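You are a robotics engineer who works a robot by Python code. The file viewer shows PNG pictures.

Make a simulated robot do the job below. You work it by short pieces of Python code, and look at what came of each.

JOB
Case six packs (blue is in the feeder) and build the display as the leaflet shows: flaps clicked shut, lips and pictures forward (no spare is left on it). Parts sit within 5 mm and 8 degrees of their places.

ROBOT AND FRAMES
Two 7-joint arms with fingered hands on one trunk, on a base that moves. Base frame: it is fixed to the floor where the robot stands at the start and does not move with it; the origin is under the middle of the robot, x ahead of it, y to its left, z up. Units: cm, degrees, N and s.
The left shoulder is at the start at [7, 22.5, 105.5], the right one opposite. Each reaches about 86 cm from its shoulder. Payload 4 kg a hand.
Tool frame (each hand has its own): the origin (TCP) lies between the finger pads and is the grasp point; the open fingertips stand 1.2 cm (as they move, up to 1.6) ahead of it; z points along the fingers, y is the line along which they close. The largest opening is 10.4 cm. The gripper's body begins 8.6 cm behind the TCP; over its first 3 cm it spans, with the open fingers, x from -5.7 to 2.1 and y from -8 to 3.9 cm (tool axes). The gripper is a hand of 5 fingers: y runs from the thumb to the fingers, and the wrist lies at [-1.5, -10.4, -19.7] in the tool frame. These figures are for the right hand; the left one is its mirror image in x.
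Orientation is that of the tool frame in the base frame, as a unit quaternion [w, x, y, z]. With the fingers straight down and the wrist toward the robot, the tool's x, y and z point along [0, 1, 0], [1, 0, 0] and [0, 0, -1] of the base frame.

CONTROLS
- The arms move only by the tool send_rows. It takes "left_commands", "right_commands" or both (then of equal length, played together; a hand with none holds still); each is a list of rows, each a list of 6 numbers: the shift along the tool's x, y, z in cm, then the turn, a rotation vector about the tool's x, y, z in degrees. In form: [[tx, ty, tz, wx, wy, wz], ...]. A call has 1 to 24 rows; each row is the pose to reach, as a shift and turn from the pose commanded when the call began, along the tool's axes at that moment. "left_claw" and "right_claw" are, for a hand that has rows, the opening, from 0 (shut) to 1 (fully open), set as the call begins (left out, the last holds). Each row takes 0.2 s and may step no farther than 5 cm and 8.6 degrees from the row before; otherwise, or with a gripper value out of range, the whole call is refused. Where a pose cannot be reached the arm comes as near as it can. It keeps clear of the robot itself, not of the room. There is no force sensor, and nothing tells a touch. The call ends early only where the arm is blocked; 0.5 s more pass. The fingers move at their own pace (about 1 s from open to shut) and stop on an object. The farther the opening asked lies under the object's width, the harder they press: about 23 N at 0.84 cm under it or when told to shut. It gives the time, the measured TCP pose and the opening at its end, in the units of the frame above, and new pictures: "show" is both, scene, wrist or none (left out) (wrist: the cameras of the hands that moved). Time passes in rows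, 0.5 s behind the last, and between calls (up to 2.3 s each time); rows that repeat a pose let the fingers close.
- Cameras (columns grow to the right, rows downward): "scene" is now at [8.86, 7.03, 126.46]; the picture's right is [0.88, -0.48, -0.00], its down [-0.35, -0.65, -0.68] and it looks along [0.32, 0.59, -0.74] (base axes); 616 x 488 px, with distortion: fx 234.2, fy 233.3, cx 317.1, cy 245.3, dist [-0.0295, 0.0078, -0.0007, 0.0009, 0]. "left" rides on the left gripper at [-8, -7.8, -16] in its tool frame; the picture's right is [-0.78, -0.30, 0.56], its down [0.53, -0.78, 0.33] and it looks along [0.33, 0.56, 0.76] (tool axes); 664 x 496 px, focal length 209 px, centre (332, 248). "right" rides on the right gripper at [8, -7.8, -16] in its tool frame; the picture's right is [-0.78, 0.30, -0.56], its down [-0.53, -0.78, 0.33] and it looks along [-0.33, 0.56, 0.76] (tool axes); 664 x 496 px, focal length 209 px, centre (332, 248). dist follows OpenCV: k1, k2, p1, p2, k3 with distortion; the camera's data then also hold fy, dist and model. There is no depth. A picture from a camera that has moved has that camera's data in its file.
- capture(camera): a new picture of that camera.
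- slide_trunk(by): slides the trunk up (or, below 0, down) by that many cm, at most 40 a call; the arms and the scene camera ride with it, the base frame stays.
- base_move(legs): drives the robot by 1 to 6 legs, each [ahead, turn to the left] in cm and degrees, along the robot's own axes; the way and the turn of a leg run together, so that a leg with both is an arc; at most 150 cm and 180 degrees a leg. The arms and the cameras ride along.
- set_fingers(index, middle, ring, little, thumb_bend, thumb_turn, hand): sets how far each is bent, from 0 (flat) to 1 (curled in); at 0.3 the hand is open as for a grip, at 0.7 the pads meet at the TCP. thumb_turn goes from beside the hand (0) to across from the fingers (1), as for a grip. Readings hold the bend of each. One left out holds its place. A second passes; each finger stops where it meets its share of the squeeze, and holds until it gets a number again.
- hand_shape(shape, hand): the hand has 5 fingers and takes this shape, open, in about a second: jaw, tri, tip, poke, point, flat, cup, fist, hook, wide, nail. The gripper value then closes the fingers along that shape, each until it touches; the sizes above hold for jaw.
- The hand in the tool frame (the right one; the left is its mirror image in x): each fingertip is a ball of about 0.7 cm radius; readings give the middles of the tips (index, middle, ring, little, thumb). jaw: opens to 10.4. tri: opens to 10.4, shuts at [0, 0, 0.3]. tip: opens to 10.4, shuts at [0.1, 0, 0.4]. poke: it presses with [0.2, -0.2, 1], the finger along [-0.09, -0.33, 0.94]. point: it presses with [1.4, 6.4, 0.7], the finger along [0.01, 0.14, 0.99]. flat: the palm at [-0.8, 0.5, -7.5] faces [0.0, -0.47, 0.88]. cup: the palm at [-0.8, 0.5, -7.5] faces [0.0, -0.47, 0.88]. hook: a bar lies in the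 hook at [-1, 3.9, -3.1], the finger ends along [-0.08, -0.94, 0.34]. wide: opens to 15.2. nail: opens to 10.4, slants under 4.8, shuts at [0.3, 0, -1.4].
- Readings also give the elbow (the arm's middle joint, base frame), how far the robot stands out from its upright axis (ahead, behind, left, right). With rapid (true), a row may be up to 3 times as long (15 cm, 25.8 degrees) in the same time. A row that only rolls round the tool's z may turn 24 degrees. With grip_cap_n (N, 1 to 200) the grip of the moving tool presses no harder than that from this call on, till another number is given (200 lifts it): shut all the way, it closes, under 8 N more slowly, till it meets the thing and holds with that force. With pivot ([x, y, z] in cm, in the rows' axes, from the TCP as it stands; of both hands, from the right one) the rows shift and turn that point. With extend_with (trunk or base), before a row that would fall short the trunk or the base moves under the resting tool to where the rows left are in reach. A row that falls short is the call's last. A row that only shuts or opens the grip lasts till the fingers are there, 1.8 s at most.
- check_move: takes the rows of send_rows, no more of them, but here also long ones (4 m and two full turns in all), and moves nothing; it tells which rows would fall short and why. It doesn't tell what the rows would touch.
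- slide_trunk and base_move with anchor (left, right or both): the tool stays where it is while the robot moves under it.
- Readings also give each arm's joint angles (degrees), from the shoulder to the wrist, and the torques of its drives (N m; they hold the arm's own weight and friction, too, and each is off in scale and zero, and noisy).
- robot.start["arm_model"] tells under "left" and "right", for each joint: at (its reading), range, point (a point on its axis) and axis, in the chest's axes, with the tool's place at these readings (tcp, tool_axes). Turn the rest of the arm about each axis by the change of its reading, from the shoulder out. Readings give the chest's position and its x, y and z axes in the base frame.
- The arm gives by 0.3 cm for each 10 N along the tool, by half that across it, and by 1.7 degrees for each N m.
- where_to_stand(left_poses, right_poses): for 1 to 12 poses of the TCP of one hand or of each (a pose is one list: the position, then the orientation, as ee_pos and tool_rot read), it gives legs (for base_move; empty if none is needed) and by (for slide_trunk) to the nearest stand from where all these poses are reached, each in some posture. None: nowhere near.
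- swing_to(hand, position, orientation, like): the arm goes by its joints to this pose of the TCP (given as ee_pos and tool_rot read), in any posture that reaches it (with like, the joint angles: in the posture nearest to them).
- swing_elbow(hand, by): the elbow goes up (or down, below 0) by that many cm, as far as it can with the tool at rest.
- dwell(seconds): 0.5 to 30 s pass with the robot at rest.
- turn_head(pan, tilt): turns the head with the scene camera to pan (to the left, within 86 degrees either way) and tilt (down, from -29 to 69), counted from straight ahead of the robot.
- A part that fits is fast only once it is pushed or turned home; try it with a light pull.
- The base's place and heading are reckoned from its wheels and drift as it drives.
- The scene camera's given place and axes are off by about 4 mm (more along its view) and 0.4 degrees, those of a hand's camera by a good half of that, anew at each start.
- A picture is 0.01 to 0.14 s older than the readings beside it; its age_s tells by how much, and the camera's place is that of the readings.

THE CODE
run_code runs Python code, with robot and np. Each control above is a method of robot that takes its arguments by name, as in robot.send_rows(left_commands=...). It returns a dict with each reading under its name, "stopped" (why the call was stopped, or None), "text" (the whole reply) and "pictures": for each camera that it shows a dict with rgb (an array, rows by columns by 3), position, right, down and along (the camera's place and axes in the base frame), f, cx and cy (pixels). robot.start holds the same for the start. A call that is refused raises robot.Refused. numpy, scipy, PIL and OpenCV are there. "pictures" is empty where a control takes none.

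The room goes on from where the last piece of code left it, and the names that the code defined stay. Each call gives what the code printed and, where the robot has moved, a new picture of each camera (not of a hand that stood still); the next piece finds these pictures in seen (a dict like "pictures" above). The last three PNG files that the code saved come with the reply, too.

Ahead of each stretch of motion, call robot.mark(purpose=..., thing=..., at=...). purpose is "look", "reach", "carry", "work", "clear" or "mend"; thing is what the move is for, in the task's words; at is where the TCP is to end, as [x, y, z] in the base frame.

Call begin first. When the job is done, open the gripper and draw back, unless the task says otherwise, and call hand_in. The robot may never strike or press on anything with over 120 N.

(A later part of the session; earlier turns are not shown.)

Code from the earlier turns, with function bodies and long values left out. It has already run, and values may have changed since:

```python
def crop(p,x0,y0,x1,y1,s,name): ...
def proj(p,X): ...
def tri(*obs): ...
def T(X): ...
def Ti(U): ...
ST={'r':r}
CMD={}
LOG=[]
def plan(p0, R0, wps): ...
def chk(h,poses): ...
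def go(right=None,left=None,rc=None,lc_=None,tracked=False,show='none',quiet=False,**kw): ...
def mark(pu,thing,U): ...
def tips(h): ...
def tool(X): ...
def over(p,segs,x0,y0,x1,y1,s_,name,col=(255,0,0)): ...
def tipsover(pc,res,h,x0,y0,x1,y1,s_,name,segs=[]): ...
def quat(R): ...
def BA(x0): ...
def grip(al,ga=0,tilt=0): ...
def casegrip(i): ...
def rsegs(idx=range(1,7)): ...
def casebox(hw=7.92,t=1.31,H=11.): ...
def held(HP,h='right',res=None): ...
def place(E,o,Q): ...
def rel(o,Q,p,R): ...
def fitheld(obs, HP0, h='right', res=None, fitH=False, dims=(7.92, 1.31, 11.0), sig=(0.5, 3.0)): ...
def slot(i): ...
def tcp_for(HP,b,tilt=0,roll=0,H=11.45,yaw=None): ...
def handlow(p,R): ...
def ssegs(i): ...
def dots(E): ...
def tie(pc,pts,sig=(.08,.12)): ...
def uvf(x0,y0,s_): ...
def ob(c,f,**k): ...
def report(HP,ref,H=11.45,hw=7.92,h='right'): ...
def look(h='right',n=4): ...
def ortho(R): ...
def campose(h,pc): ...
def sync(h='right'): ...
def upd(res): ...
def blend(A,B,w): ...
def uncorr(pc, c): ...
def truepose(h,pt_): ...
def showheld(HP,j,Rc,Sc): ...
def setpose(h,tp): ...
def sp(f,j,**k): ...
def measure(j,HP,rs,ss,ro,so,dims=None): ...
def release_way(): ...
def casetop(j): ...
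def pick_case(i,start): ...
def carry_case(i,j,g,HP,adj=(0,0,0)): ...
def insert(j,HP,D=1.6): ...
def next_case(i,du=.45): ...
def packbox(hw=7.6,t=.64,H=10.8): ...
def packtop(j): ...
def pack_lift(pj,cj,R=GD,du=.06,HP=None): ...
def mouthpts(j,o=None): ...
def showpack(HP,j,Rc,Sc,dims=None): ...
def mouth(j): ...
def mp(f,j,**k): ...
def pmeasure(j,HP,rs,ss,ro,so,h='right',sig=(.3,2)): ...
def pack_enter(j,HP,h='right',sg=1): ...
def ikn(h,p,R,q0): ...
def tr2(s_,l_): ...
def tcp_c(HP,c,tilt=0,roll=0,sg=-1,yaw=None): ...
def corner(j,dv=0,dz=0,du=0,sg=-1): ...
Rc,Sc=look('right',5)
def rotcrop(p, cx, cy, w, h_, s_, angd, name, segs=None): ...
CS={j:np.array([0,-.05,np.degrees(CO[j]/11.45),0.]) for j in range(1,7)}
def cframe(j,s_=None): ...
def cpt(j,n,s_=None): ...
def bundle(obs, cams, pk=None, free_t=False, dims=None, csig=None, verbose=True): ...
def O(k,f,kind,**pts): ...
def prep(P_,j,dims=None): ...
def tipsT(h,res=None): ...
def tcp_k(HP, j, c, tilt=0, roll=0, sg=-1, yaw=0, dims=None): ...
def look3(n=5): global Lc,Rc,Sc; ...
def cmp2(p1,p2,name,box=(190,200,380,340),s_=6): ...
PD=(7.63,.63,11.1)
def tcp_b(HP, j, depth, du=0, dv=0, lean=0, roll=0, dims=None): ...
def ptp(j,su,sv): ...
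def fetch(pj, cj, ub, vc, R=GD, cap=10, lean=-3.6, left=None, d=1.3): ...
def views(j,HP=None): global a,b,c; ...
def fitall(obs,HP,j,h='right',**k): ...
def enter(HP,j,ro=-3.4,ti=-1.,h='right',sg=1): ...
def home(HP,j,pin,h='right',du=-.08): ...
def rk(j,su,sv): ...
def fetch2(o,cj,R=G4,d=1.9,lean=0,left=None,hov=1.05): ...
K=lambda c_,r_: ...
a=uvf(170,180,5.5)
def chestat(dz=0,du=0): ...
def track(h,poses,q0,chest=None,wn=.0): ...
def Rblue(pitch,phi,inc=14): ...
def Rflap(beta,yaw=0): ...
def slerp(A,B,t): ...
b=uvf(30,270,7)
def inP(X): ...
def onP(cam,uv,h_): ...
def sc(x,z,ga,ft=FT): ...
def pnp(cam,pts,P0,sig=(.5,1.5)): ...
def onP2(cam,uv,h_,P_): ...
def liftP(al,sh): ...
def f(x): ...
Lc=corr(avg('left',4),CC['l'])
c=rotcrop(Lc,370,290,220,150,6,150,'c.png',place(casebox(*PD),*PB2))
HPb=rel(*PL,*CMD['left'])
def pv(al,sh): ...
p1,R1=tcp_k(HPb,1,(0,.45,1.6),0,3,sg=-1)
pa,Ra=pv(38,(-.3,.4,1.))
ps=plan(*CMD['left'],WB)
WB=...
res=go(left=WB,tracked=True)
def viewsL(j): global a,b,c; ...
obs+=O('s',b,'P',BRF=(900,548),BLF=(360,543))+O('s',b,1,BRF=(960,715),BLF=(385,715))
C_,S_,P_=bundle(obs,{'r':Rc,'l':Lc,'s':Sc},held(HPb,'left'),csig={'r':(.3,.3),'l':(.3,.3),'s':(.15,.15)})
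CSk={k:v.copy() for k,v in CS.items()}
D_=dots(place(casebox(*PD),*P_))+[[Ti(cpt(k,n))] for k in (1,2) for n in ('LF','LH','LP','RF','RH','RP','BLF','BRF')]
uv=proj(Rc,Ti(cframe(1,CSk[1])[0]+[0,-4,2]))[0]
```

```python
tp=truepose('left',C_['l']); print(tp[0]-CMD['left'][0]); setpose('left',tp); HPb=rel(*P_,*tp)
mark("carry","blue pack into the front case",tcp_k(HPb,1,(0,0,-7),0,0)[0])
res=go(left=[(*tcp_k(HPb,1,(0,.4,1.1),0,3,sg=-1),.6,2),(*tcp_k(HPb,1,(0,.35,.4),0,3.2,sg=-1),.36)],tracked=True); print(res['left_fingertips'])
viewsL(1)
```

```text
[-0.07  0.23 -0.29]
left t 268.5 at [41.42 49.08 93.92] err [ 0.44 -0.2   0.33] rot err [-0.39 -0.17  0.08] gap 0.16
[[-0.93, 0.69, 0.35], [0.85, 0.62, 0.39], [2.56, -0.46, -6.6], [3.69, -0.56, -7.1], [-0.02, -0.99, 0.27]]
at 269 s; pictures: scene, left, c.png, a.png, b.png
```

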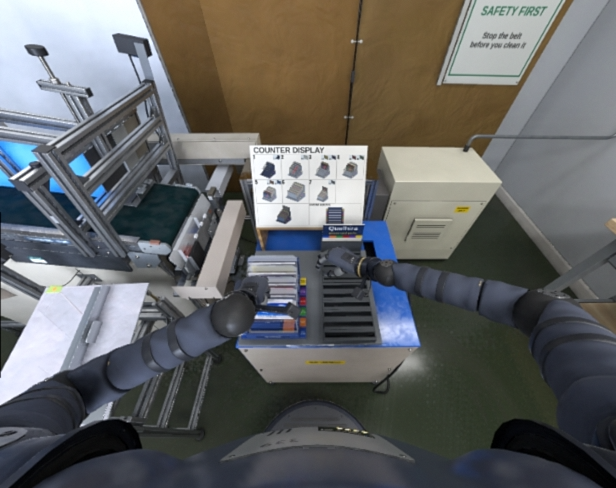

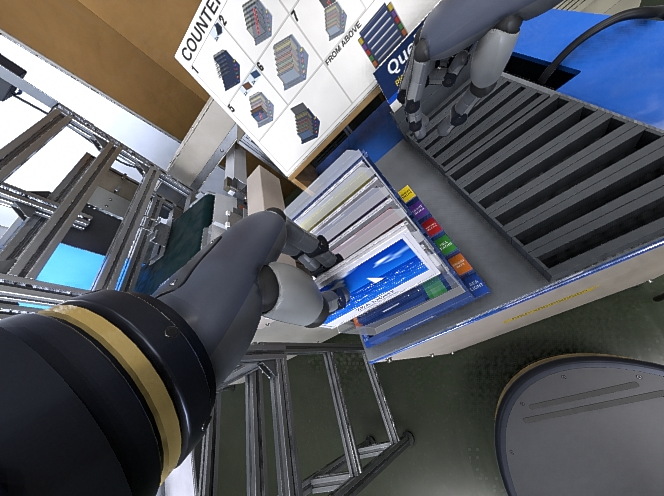

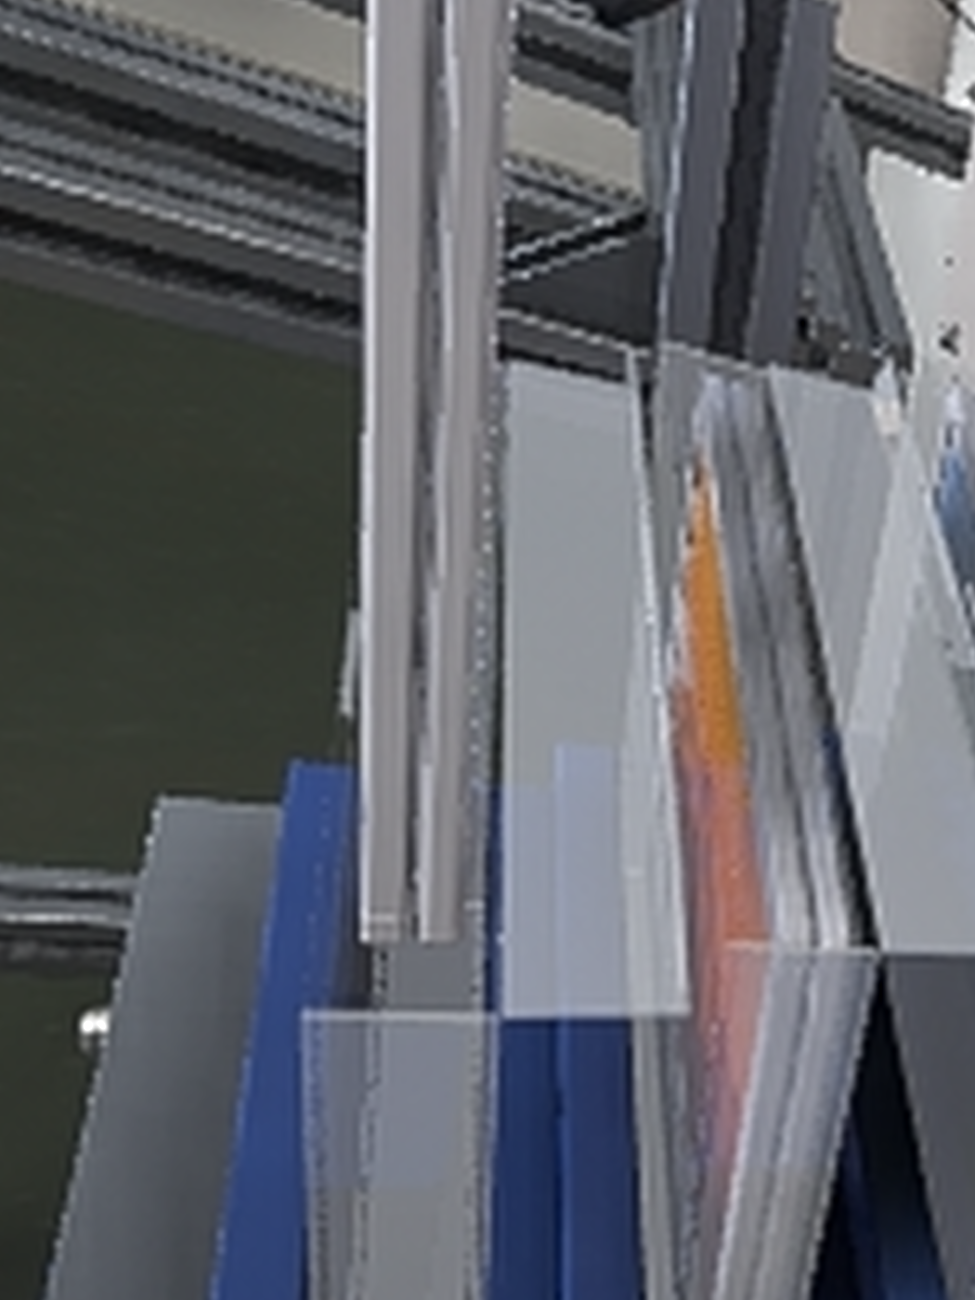

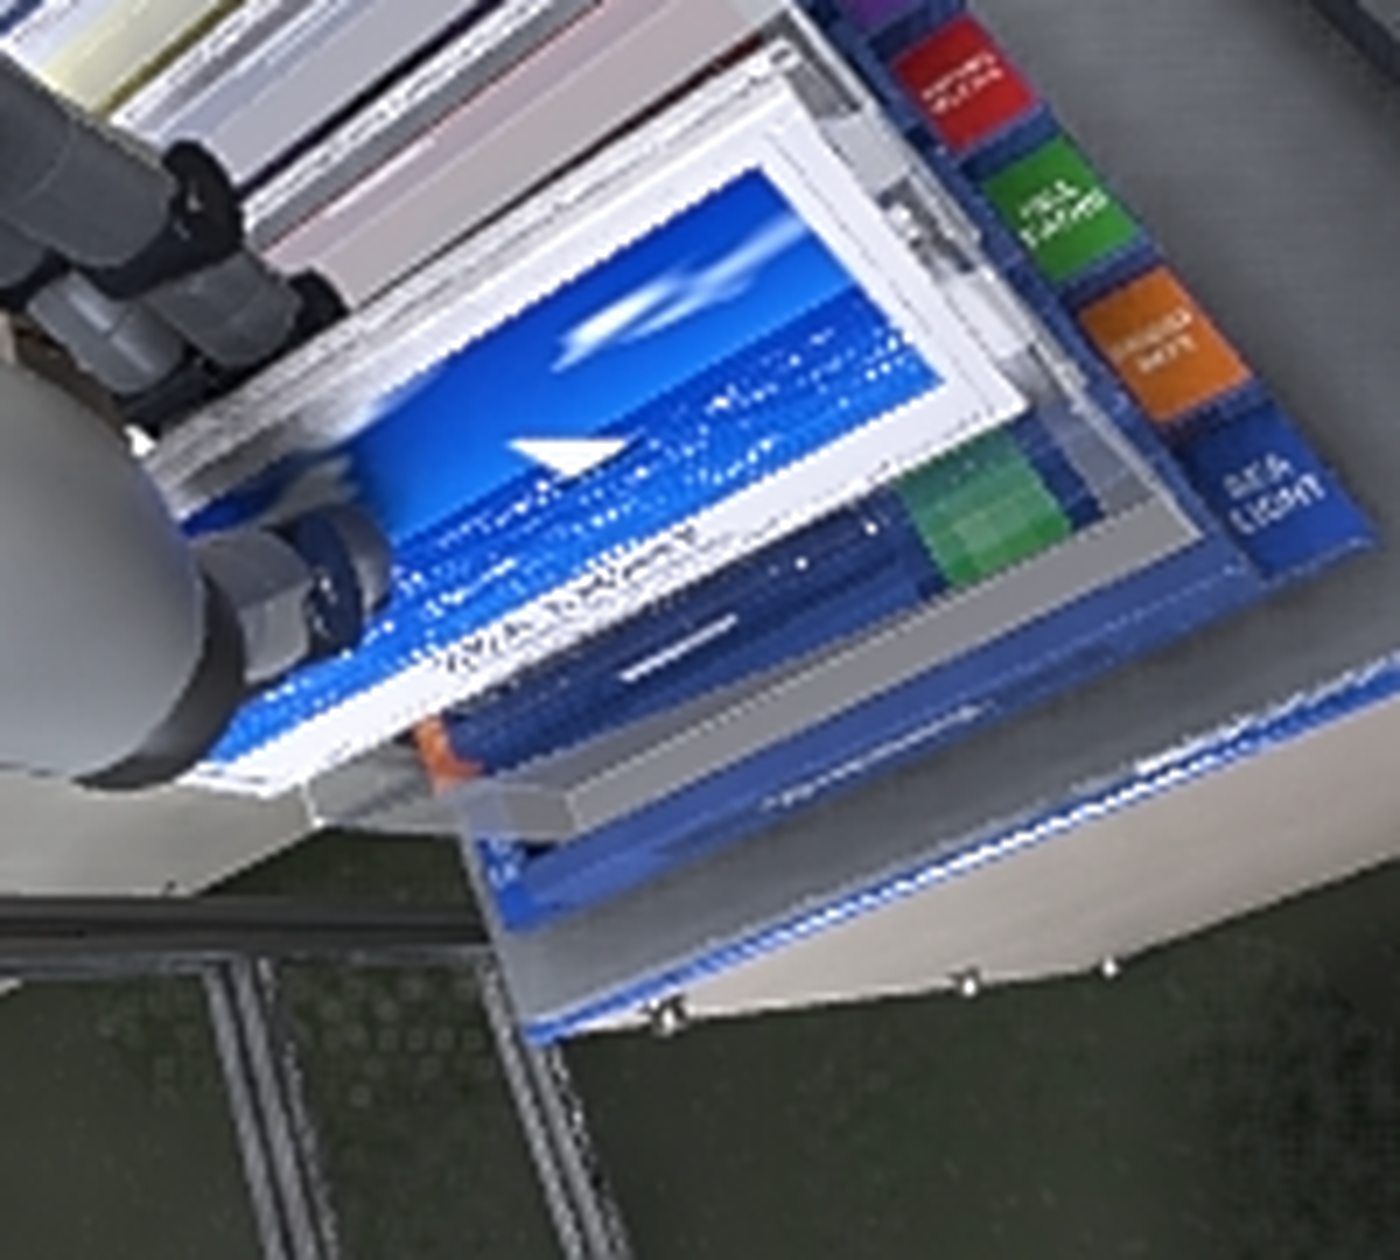

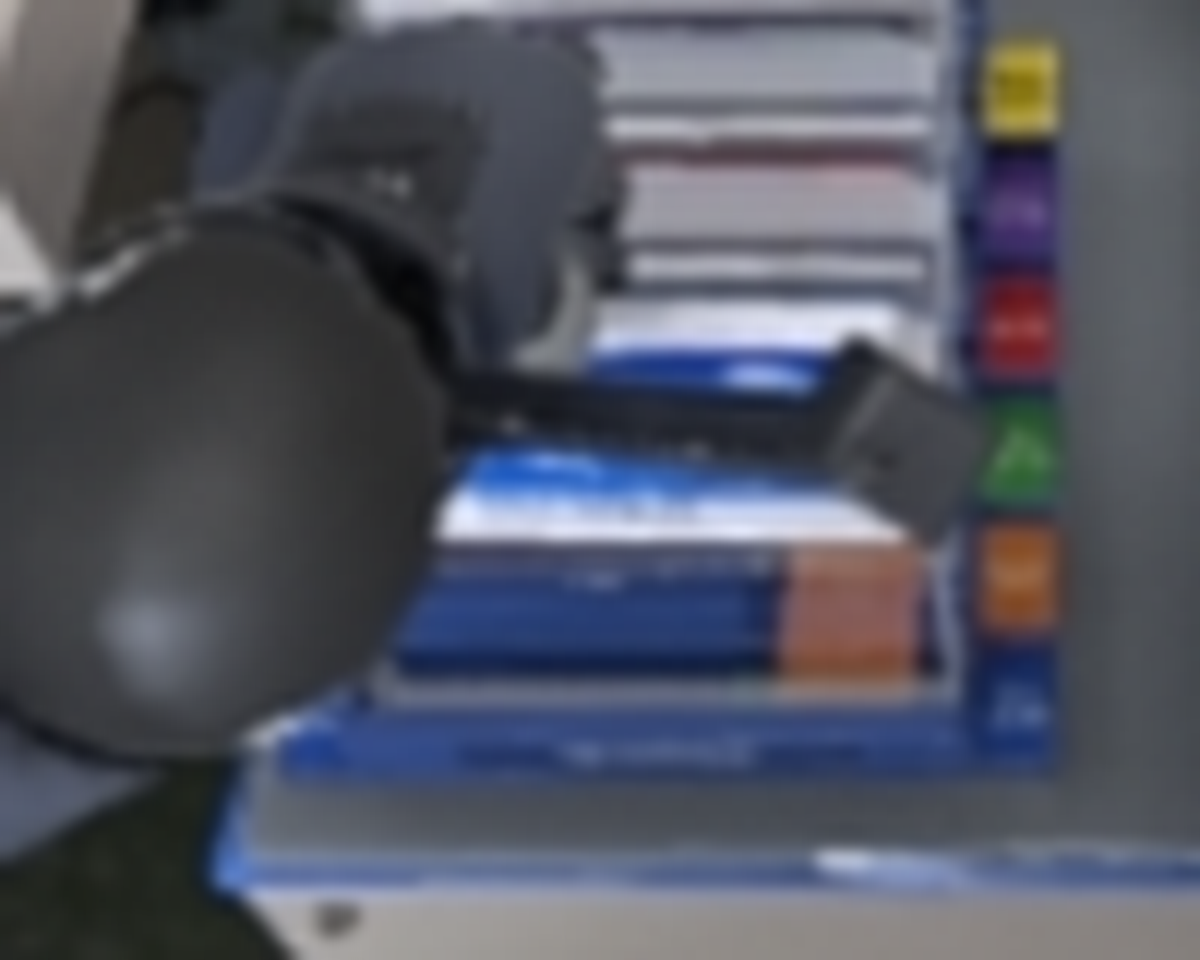

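```python
K=lambda c_,r_: tcp_k(HPb,1,c_,0,r_,sg=-1)
res=go(left=[(*K((-.03,.25,-.4),3.2),.4),(*K((-.03,-.13,-.68),3.2),.25),(*K((-.03,-.08,-1.9),2.4),.42)],tracked=True); print(res['left_fingertips'])
viewsL(1)
```

```text
left t 270.7 at [41.22 48.8  91.49] err [ 0.24 -0.17  0.3 ] rot err [-0.16 -0.13  0.14] gap 0.22
[[-0.91, 0.57, 0.39], [0.8, 0.69, 0.37], [2.56, -0.46, -6.6], [3.69, -0.56, -7.1], [-0.02, -0.99, 0.27]]
at 271 s; pictures: scene, left, c.png, a.png, b.png
```

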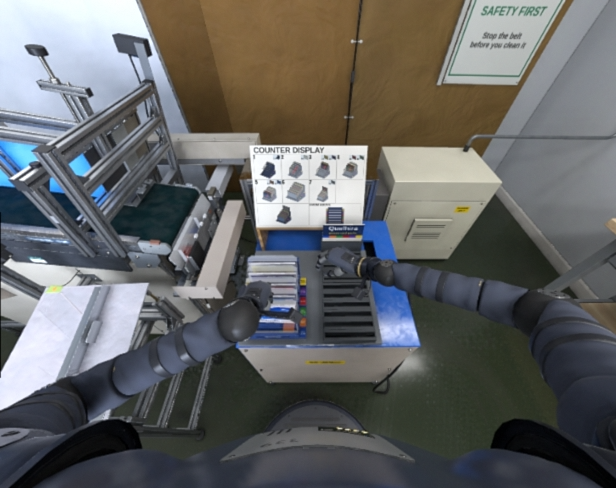

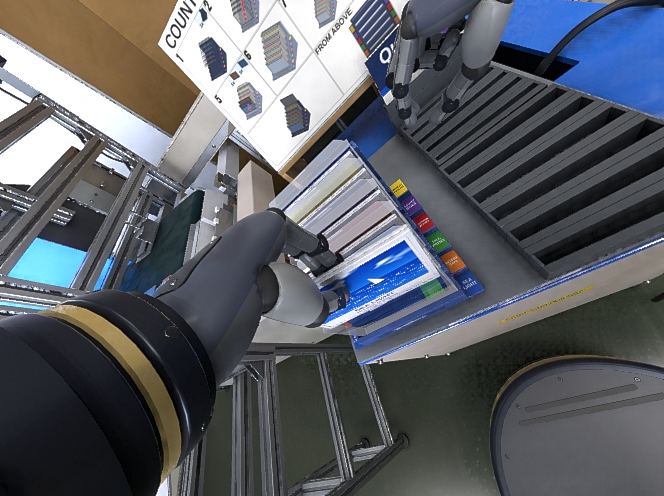

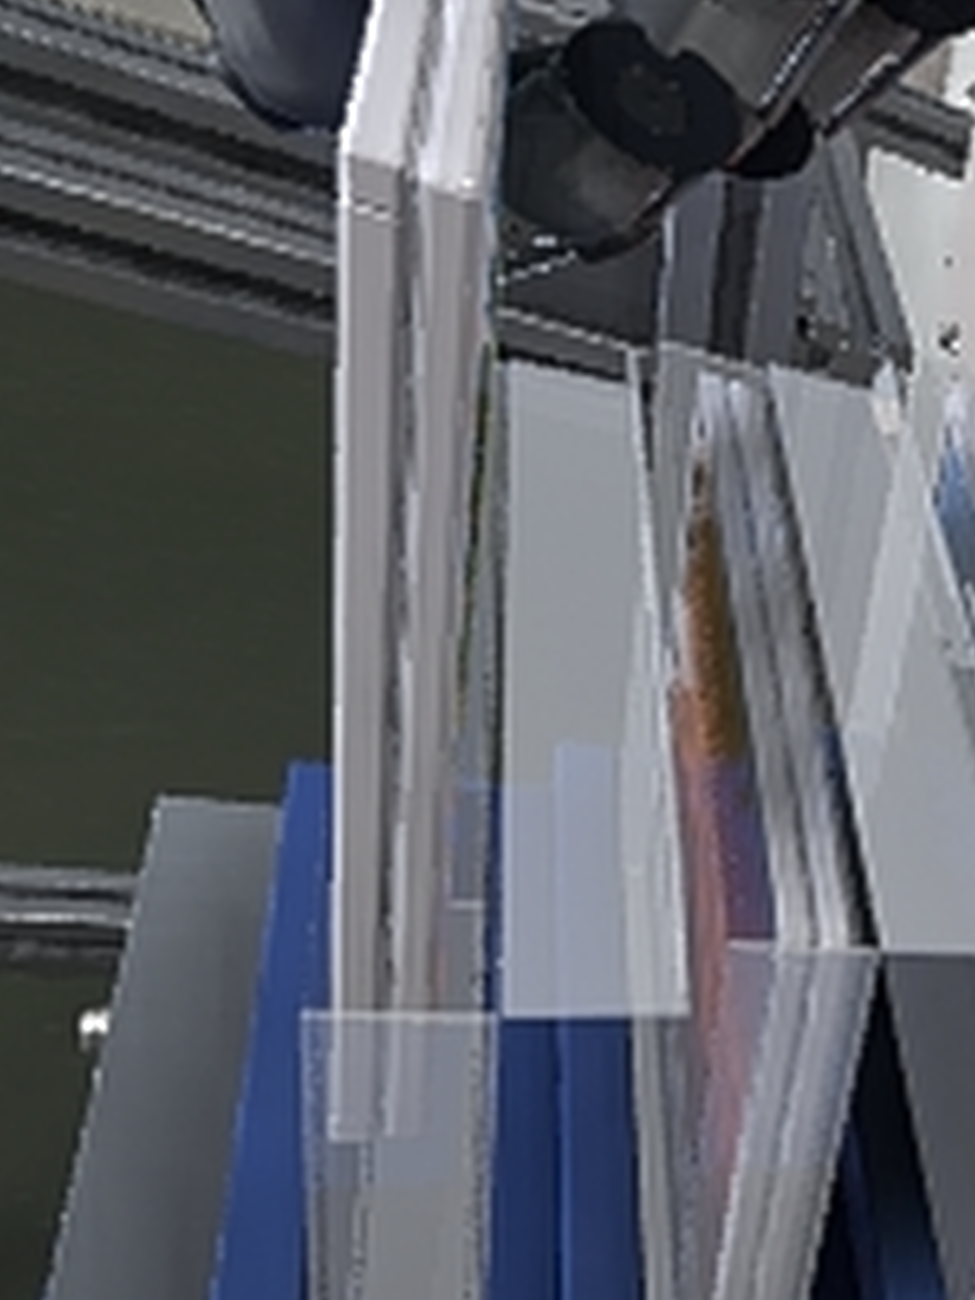

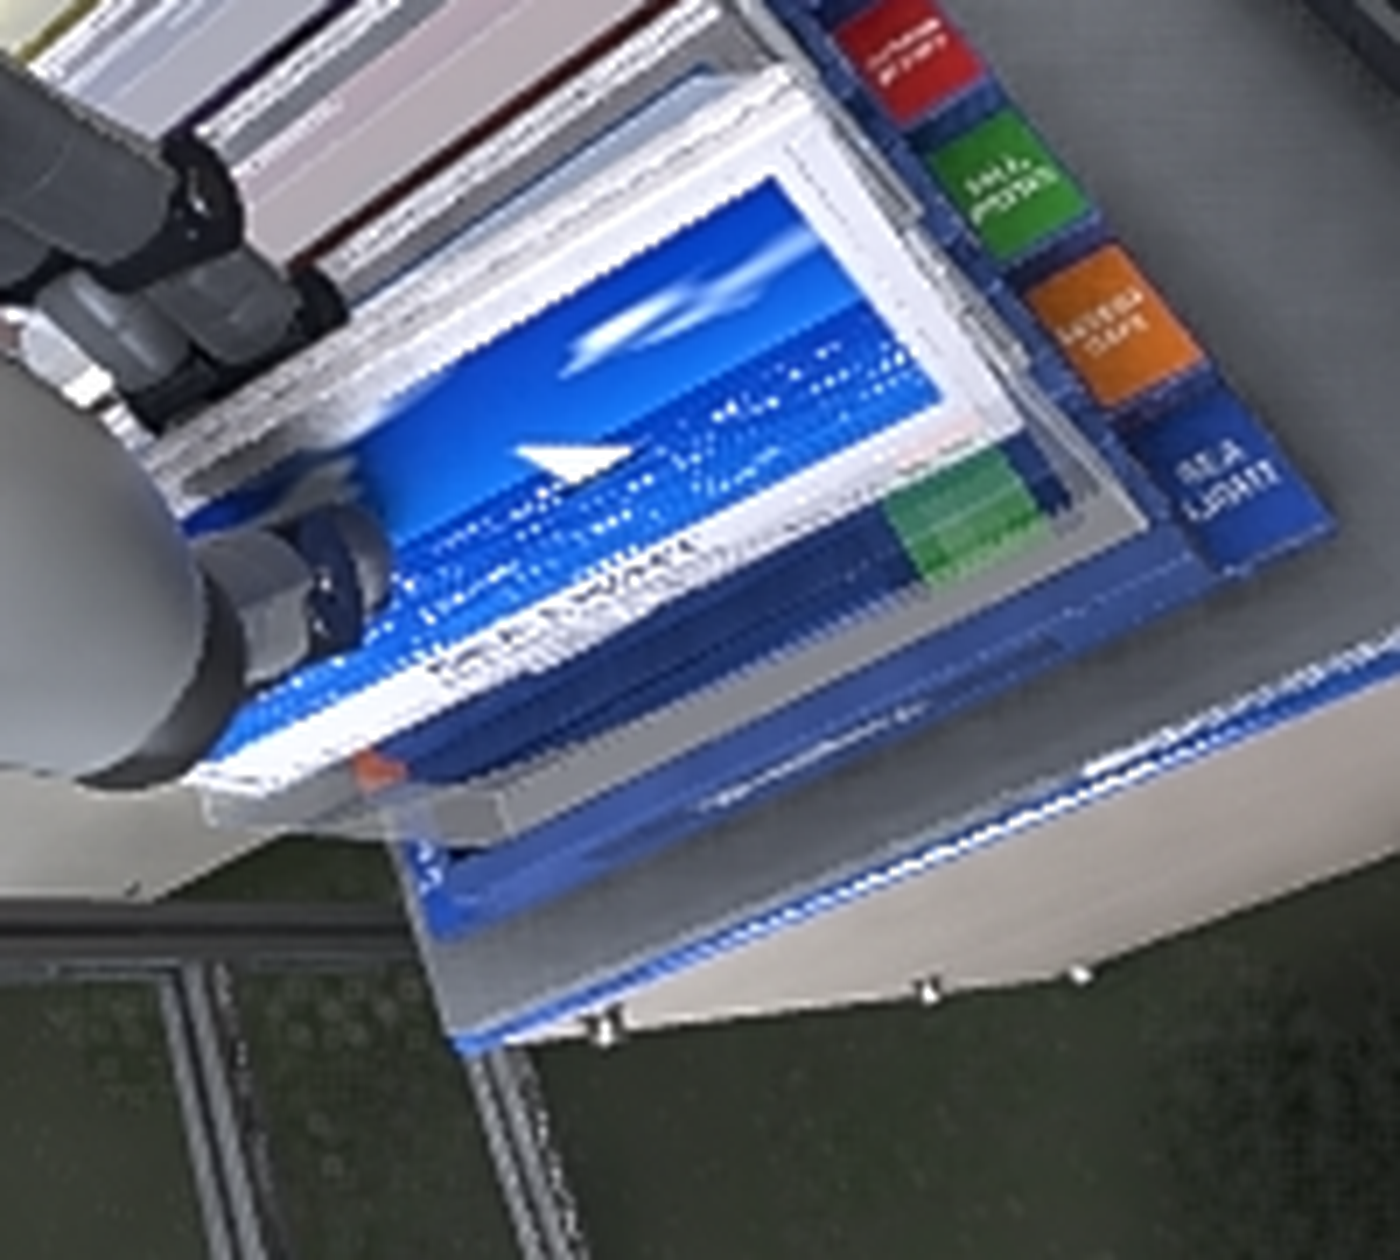

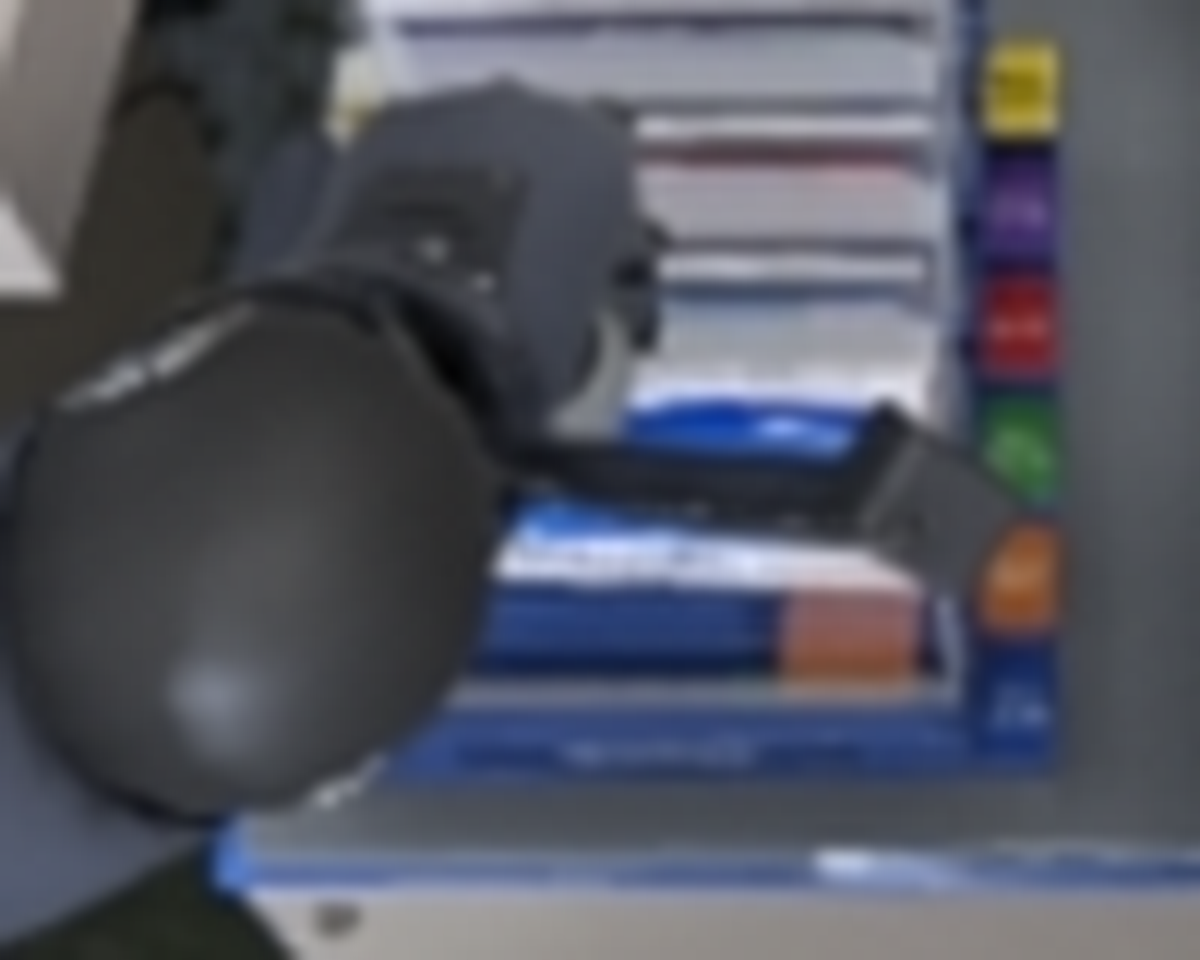

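```python
p,R=home(HPb,1,2.25,h='left',du=0)
RF=Rflap(12); TIPL=np.array([-1.4,6.3,0.])
def hinge(j): o,Q=cframe(j); return o+Q@[.655,0,0]
def ftcp(P): return np.array(P)-RF@TIPL,RF
P0=np.array([hinge(1)[0]+1.0,60.3,83.6]); print(ftcp(P0)[0])
W=[(p+[0,.3,2.8],R,1.4),((41,55,92.5),slerp(R,RF,.45),2,8),(*ftcp(P0),2,8)]
ps=plan(*CMD['left'],W); print(len(ps),chk('left',ps)[:200])
mark("reach","flap of the front case",ftcp(P0)[0])
res=go(left=W,tracked=True,grip_cap_n=200); print(res['left_joint angles'])
res=upd(robot.hand_shape(shape='point',hand='left')); print(res['left_fingertips'],res['left_bend'])
look3()
c=rotcrop(Rc,130,200,220,240,5,0,'c.png'); crop(Lc,0,0,664,496,2,'a.png')
```

```text
left t 272.7 at [41.59 49.18 86.06] err [ 0.38 -0.2   0.3 ] rot err [ 0.02 -0.13 -0.29] gap 0.12
[8.41, 3.21, 4.49, 6.46, -0.66, 0.34, 0.0] [8.5, 2.5, 4.25, 6.43, -0.65, 0.31, -0.01]
[41.2  58.99 89.76]
18 every row is in reach
left fingertips at the last pose, as now bent (base frame): [[13.4, 71.0, 88.4], [11.9, 70.2, 88.4], [7.5, 75.5, 91.4], [6.2, 75.4, 91.6], [12.7, 70.3, 90.9]]
left t 277.9 at [41.63 58.83 90.05] err [ 0.43 -0.16  0.29] rot err [-0.25 -0.25 -0.13] gap 1.07
[-1.1, 43.4, -8.5, 95.5, 83.6, -80.7, 96.0]
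[[-1.44, 6.75, -0.14], [0.96, -0.73, -5.5], [2.45, -0.93, -5.89], [3.65, -1.06, -6.17], [-1.83, 3.31, -2.74]] [0.25, 0.98, 0.98, 0.96, 1.0, 0.59]
at 279 s; pictures: scene, left, c.png, a.png
```

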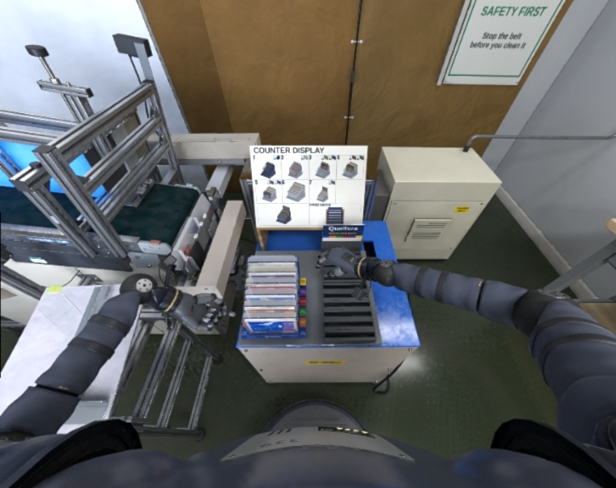

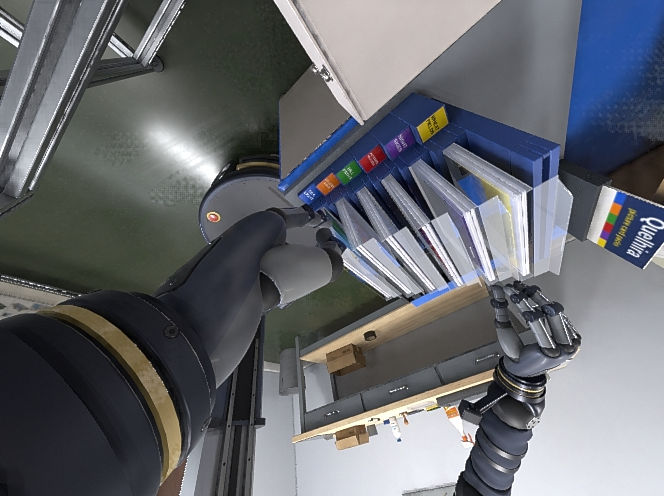

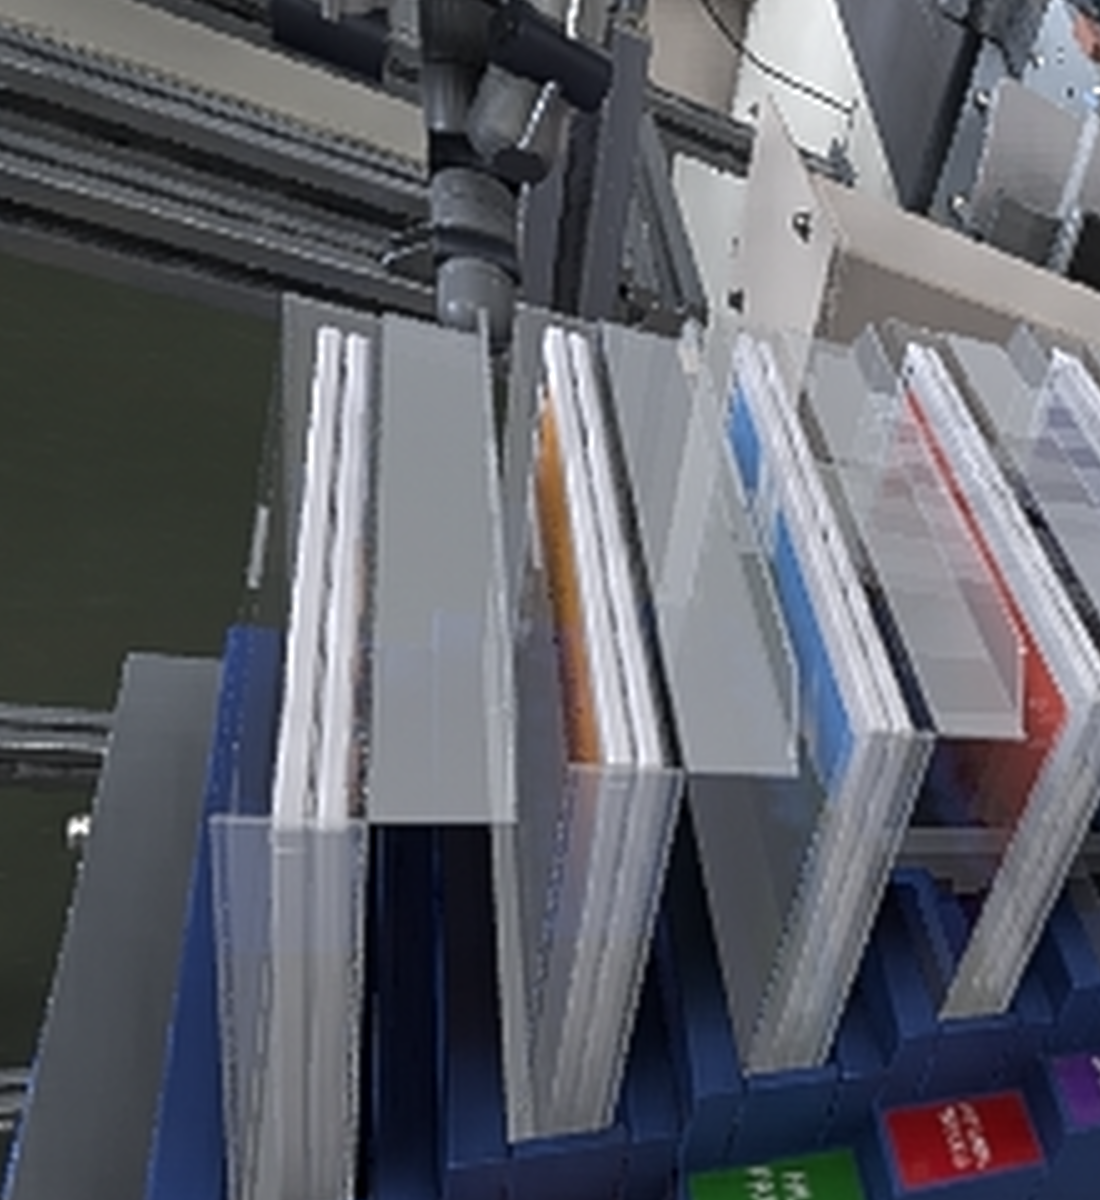

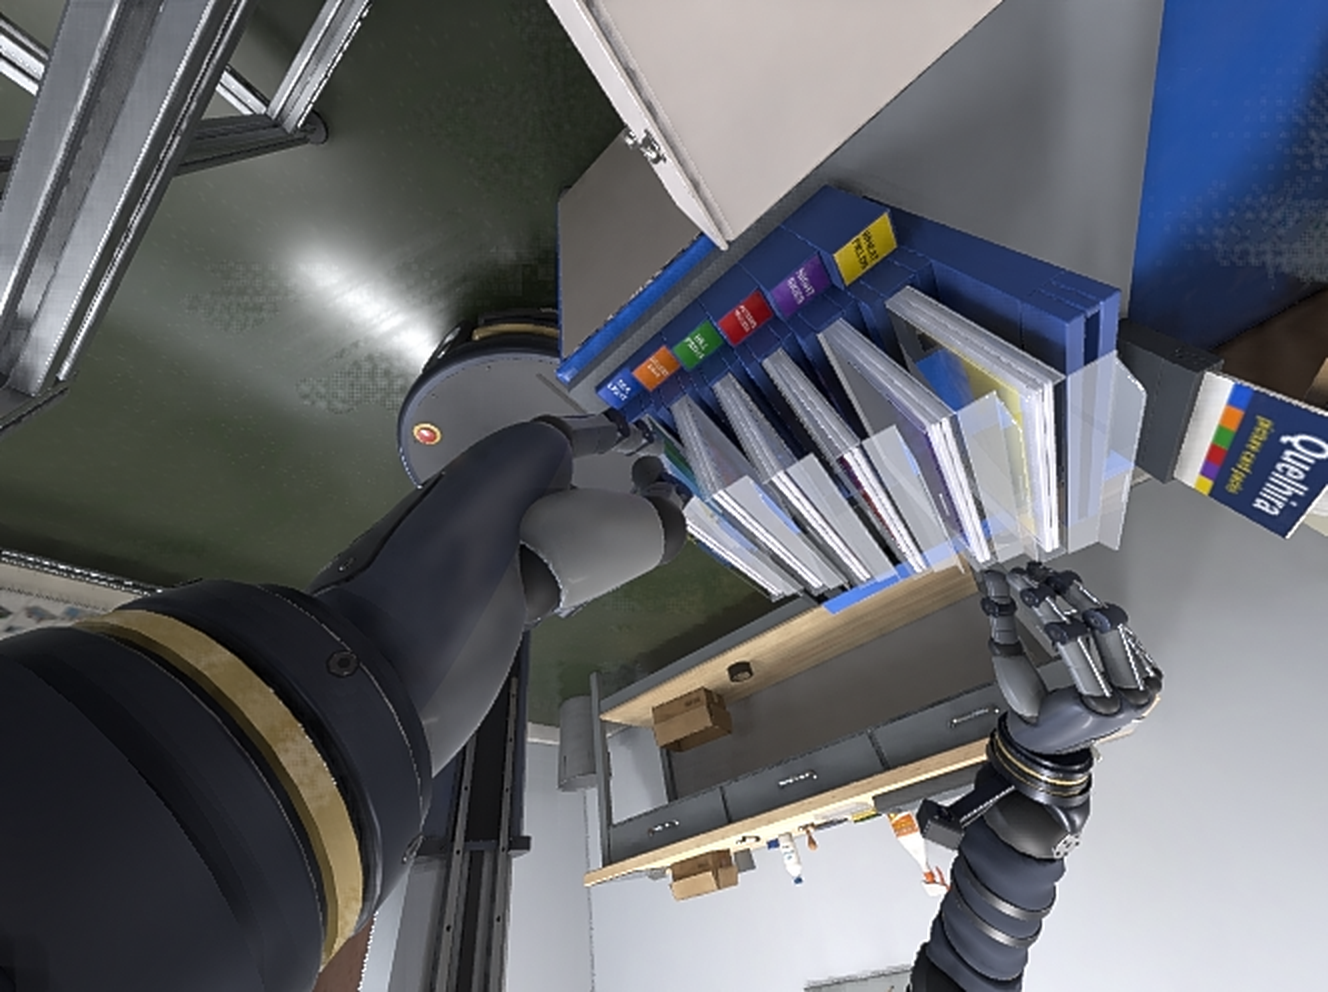

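```python
tl=tips('left')[0]; print(tl,CMD['left'][0]+RF@np.array(res['left_fingertips'][0]),hinge(1))
D_=[[Ti(tl)]]+[[Ti(cpt(k,n))] for k in range(1,7) for n in ('LF','LH','LP','RF','RH','RP')]
d=rotcrop(Lc,400,225,220,160,6,180,'a.png',D_)
c=rotcrop(Rc,120,165,120,110,10,0,'c.png',D_)
```

```text
[43.07 60.37 83.44] [42.64 60.53 83.19] [41.6  49.15 84.14]
at 279 s; pictures: a.png, c.png
```

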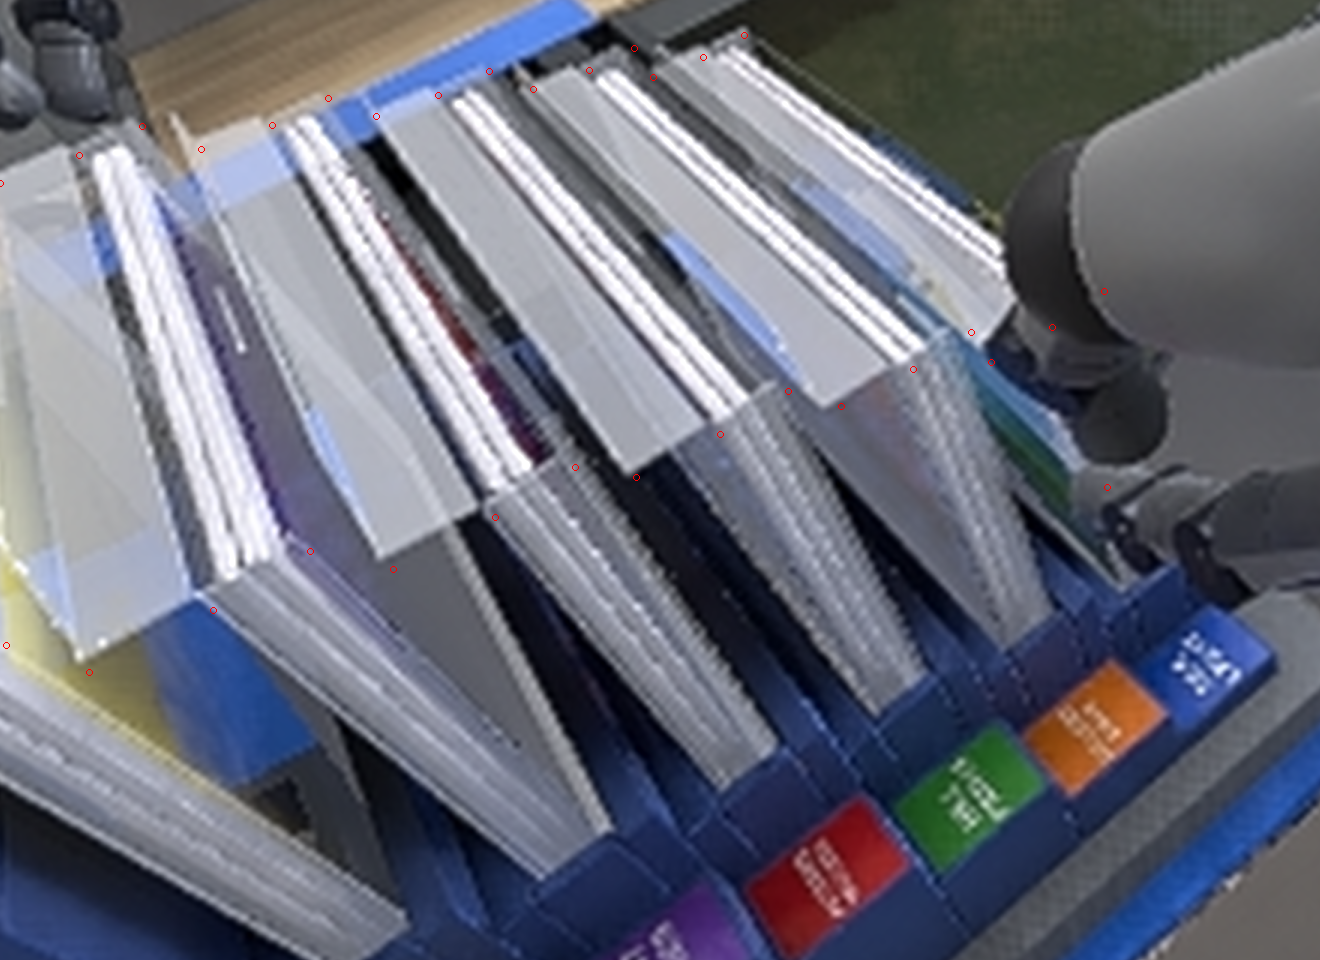

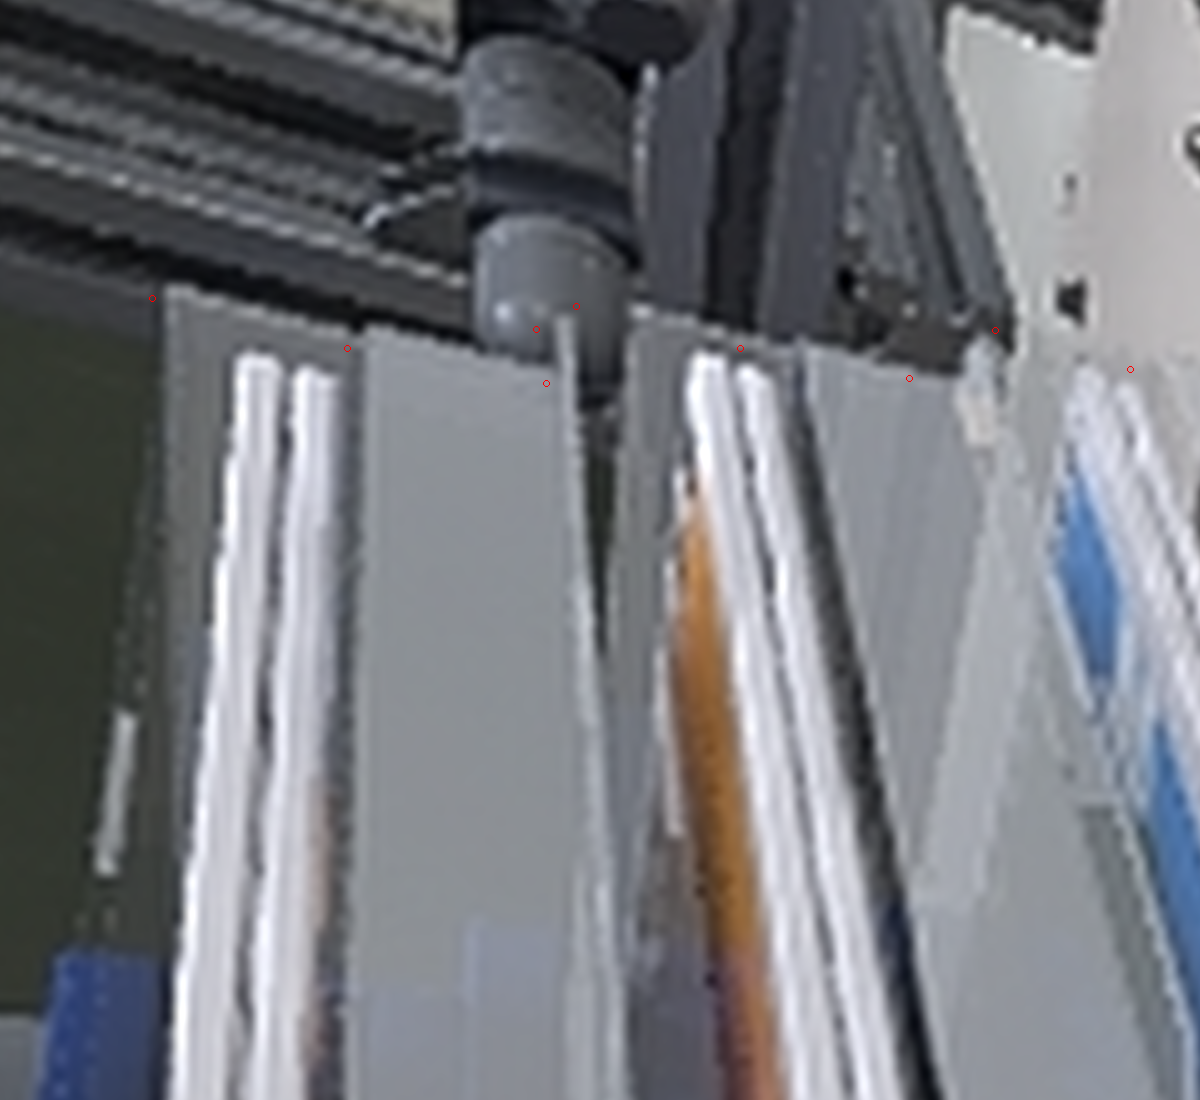

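```python
c5=rotcrop(Rc,130,200,220,240,5,0,'b.png')
obs=O('l',d,5,LP=(80,662),LH=(197,598),LF=(290,535),RH=(68,148),RF=(137,120))+O('l',d,4,LP=(380,560),LH=(482,508),LF=(568,450),RH=(263,118),RP=(190,140))+O('l',d,3,LP=(628,475),LH=(707,425),LF=(775,383),RH=(428,90),RP=(370,110))+O('l',d,2,LP=(822,408),LH=(892,367),LF=(947,328),RH=(577,67))+O('l',d,1,LP=(980,343),RF=(742,30))
obs+=O('r',c,1,LF=(168,285),LH=(365,328),LP=(560,368))+O('r',c,2,LF=(635,308),LH=(800,342),LP=(960,375))+O('r',c5,1,RF=(212,817),RH=(367,822),RP=(514,822))+O('r',c5,2,RF=(567,765),RH=(685,770),RP=(797,775))+O('r',c5,3,RH=(935,735),RP=(1025,737))
C_,S_,_=bundle(obs,{'r':Rc,'l':Lc},None,csig={'r':(.3,.3),'l':(.3,.3)}); CS.update(S_)
X,e=tri((C_['l'],*d(1105,497)),(C_['r'],*c(552,325))); X=T(X); print('tip',X,e,'by reading',tl,'cmd',CMD['left'][0]+RF@TIPL)
for j in range(1,7): print(j,hinge(j),cpt(j,'LH'))
```

```text
rms 0.87 bad [('r', 2, 'LF', [0.4, -2.3]), ('r', 1, 'RP', [0.8, -2.3]), ('r', 2, 'RP', [-0.0, -2.6])]
{'r': [-0.18, 0.02, 0.02, -0.14, 0.08, -0.19], 'l': [-0.08, -0.23, -0.17, 0.12, -0.05, -0.02]}
{1: [0.01, -0.07, 0.25, 0.1], 2: [0.01, 0.0, 0.12, -0.04], 3: [-0.01, -0.03, 0.06, 0.04], 4: [0.01, 0.04, 0.37, 0.13], 5: [-0.0, -0.06, 0.95, 0.1]} dims [ 7.63  0.63 11.1 ]
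tip [43.23 60.66 83.15] [0.07, 0.07] by reading [43.07 60.37 83.44] cmd [42.6 60.3 83.6]
1 [41.63 49.14 84.14] [41.64 57.06 84.14]
2 [44.92 49.2  85.32] [44.94 57.12 85.32]
3 [48.2  49.16 86.51] [48.21 57.08 86.51]
4 [51.58 49.23 87.69] [51.58 57.15 87.69]
5 [54.98 49.13 88.86] [54.98 57.05 88.86]
6 [57.84 49.12 90.07] [57.81 57.04 90.07]
at 279 s; pictures: b.png
```

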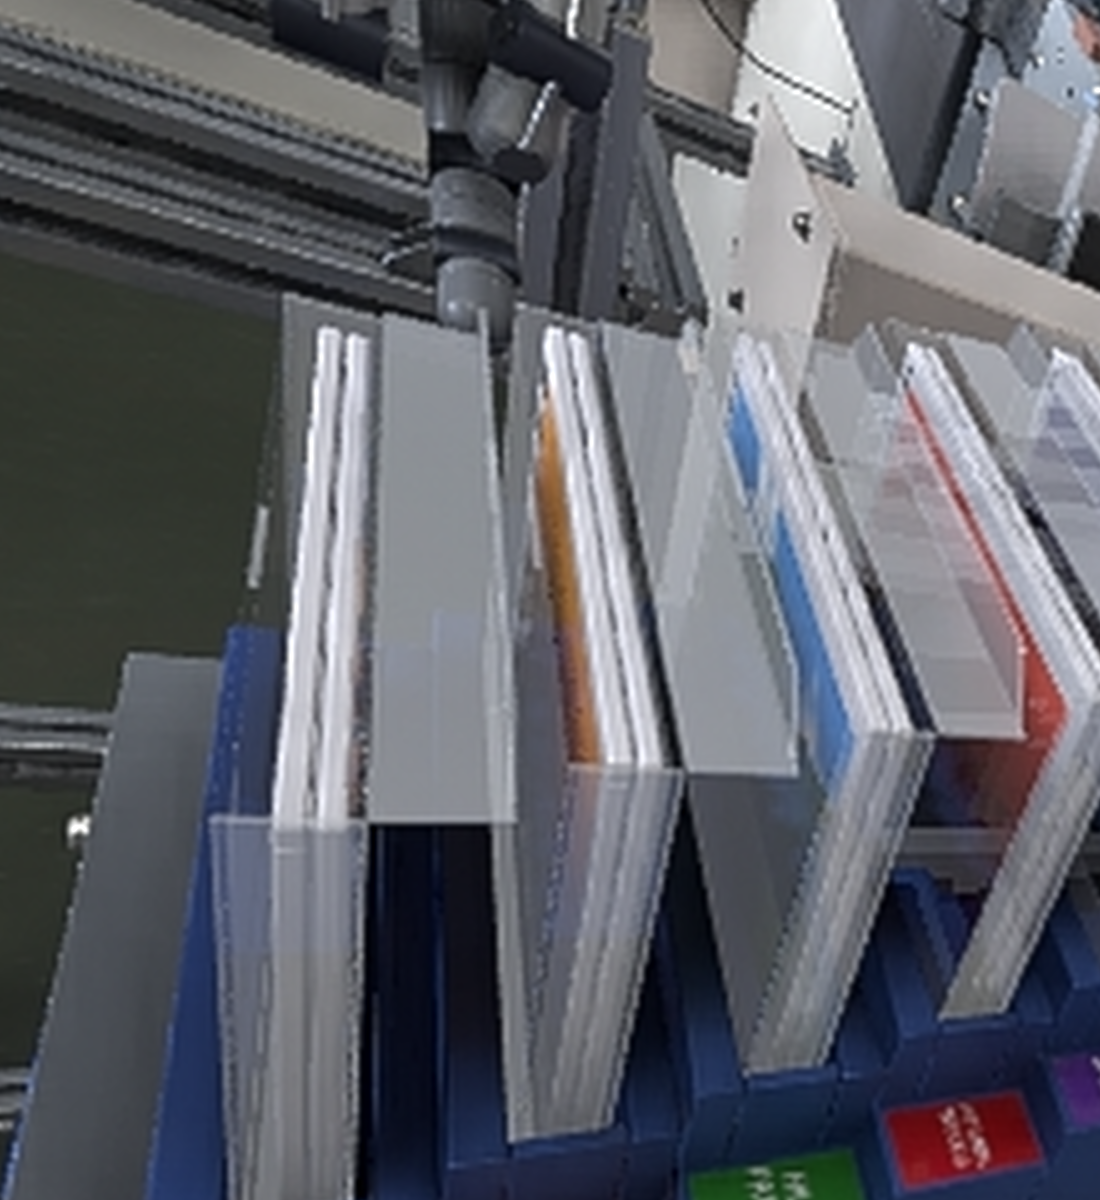

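```python
TOFF=X-CMD['left'][0]
def fp(j,du,dv,dz,lean=None):
    s_=CS[j].copy()
    if lean is not None: s_[2]=lean
    return cpt(j,'LH',s_)+[du,dv,dz]-TOFF,RF
mark("work","flap of the front case",fp(1,-1,-1,.5)[0])
res=go(left=[(*fp(1,1.0,1.3,-1.35),1.3),(*fp(1,1.0,-.9,-1.35),.75),(*fp(1,1.0,-.9,.4),.6),(*fp(1,.6,-.9,1.1),.45),(*fp(1,0,-.9,1.3),.35)],tracked=True); print(res['left_fingertips'][0],res['left_joint torques'],LOG[-2]['left_joint torques'])
def vf(j):
    global c,d
    look3(4); m=cframe(j)[0]
    uv=proj(Rc,Ti(m+[1,-2,0]))[0]; c=rotcrop(Rc,uv[0],uv[1],170,170,7,0,'c.png')
    uv=proj(Lc,Ti(m+[1,3,0]))[0]; d=rotcrop(Lc,uv[0],uv[1],130,100,9,180,'a.png')
vf(1)
```

```text
left t 282.3 at [39.85 54.35 92.35] err [ 0.23 -0.15  0.3 ] rot err [-0.11 -0.36 -0.22] gap 0.0
[-1.5, 6.24, 0.01] [6.57, 7.29, 4.84, 5.1, 0.4, 0.23, 0.0] [8.18, 9.16, 4.98, 5.11, 0.45, 0.11, -0.13]
at 282 s; pictures: scene, left, c.png, a.png
```

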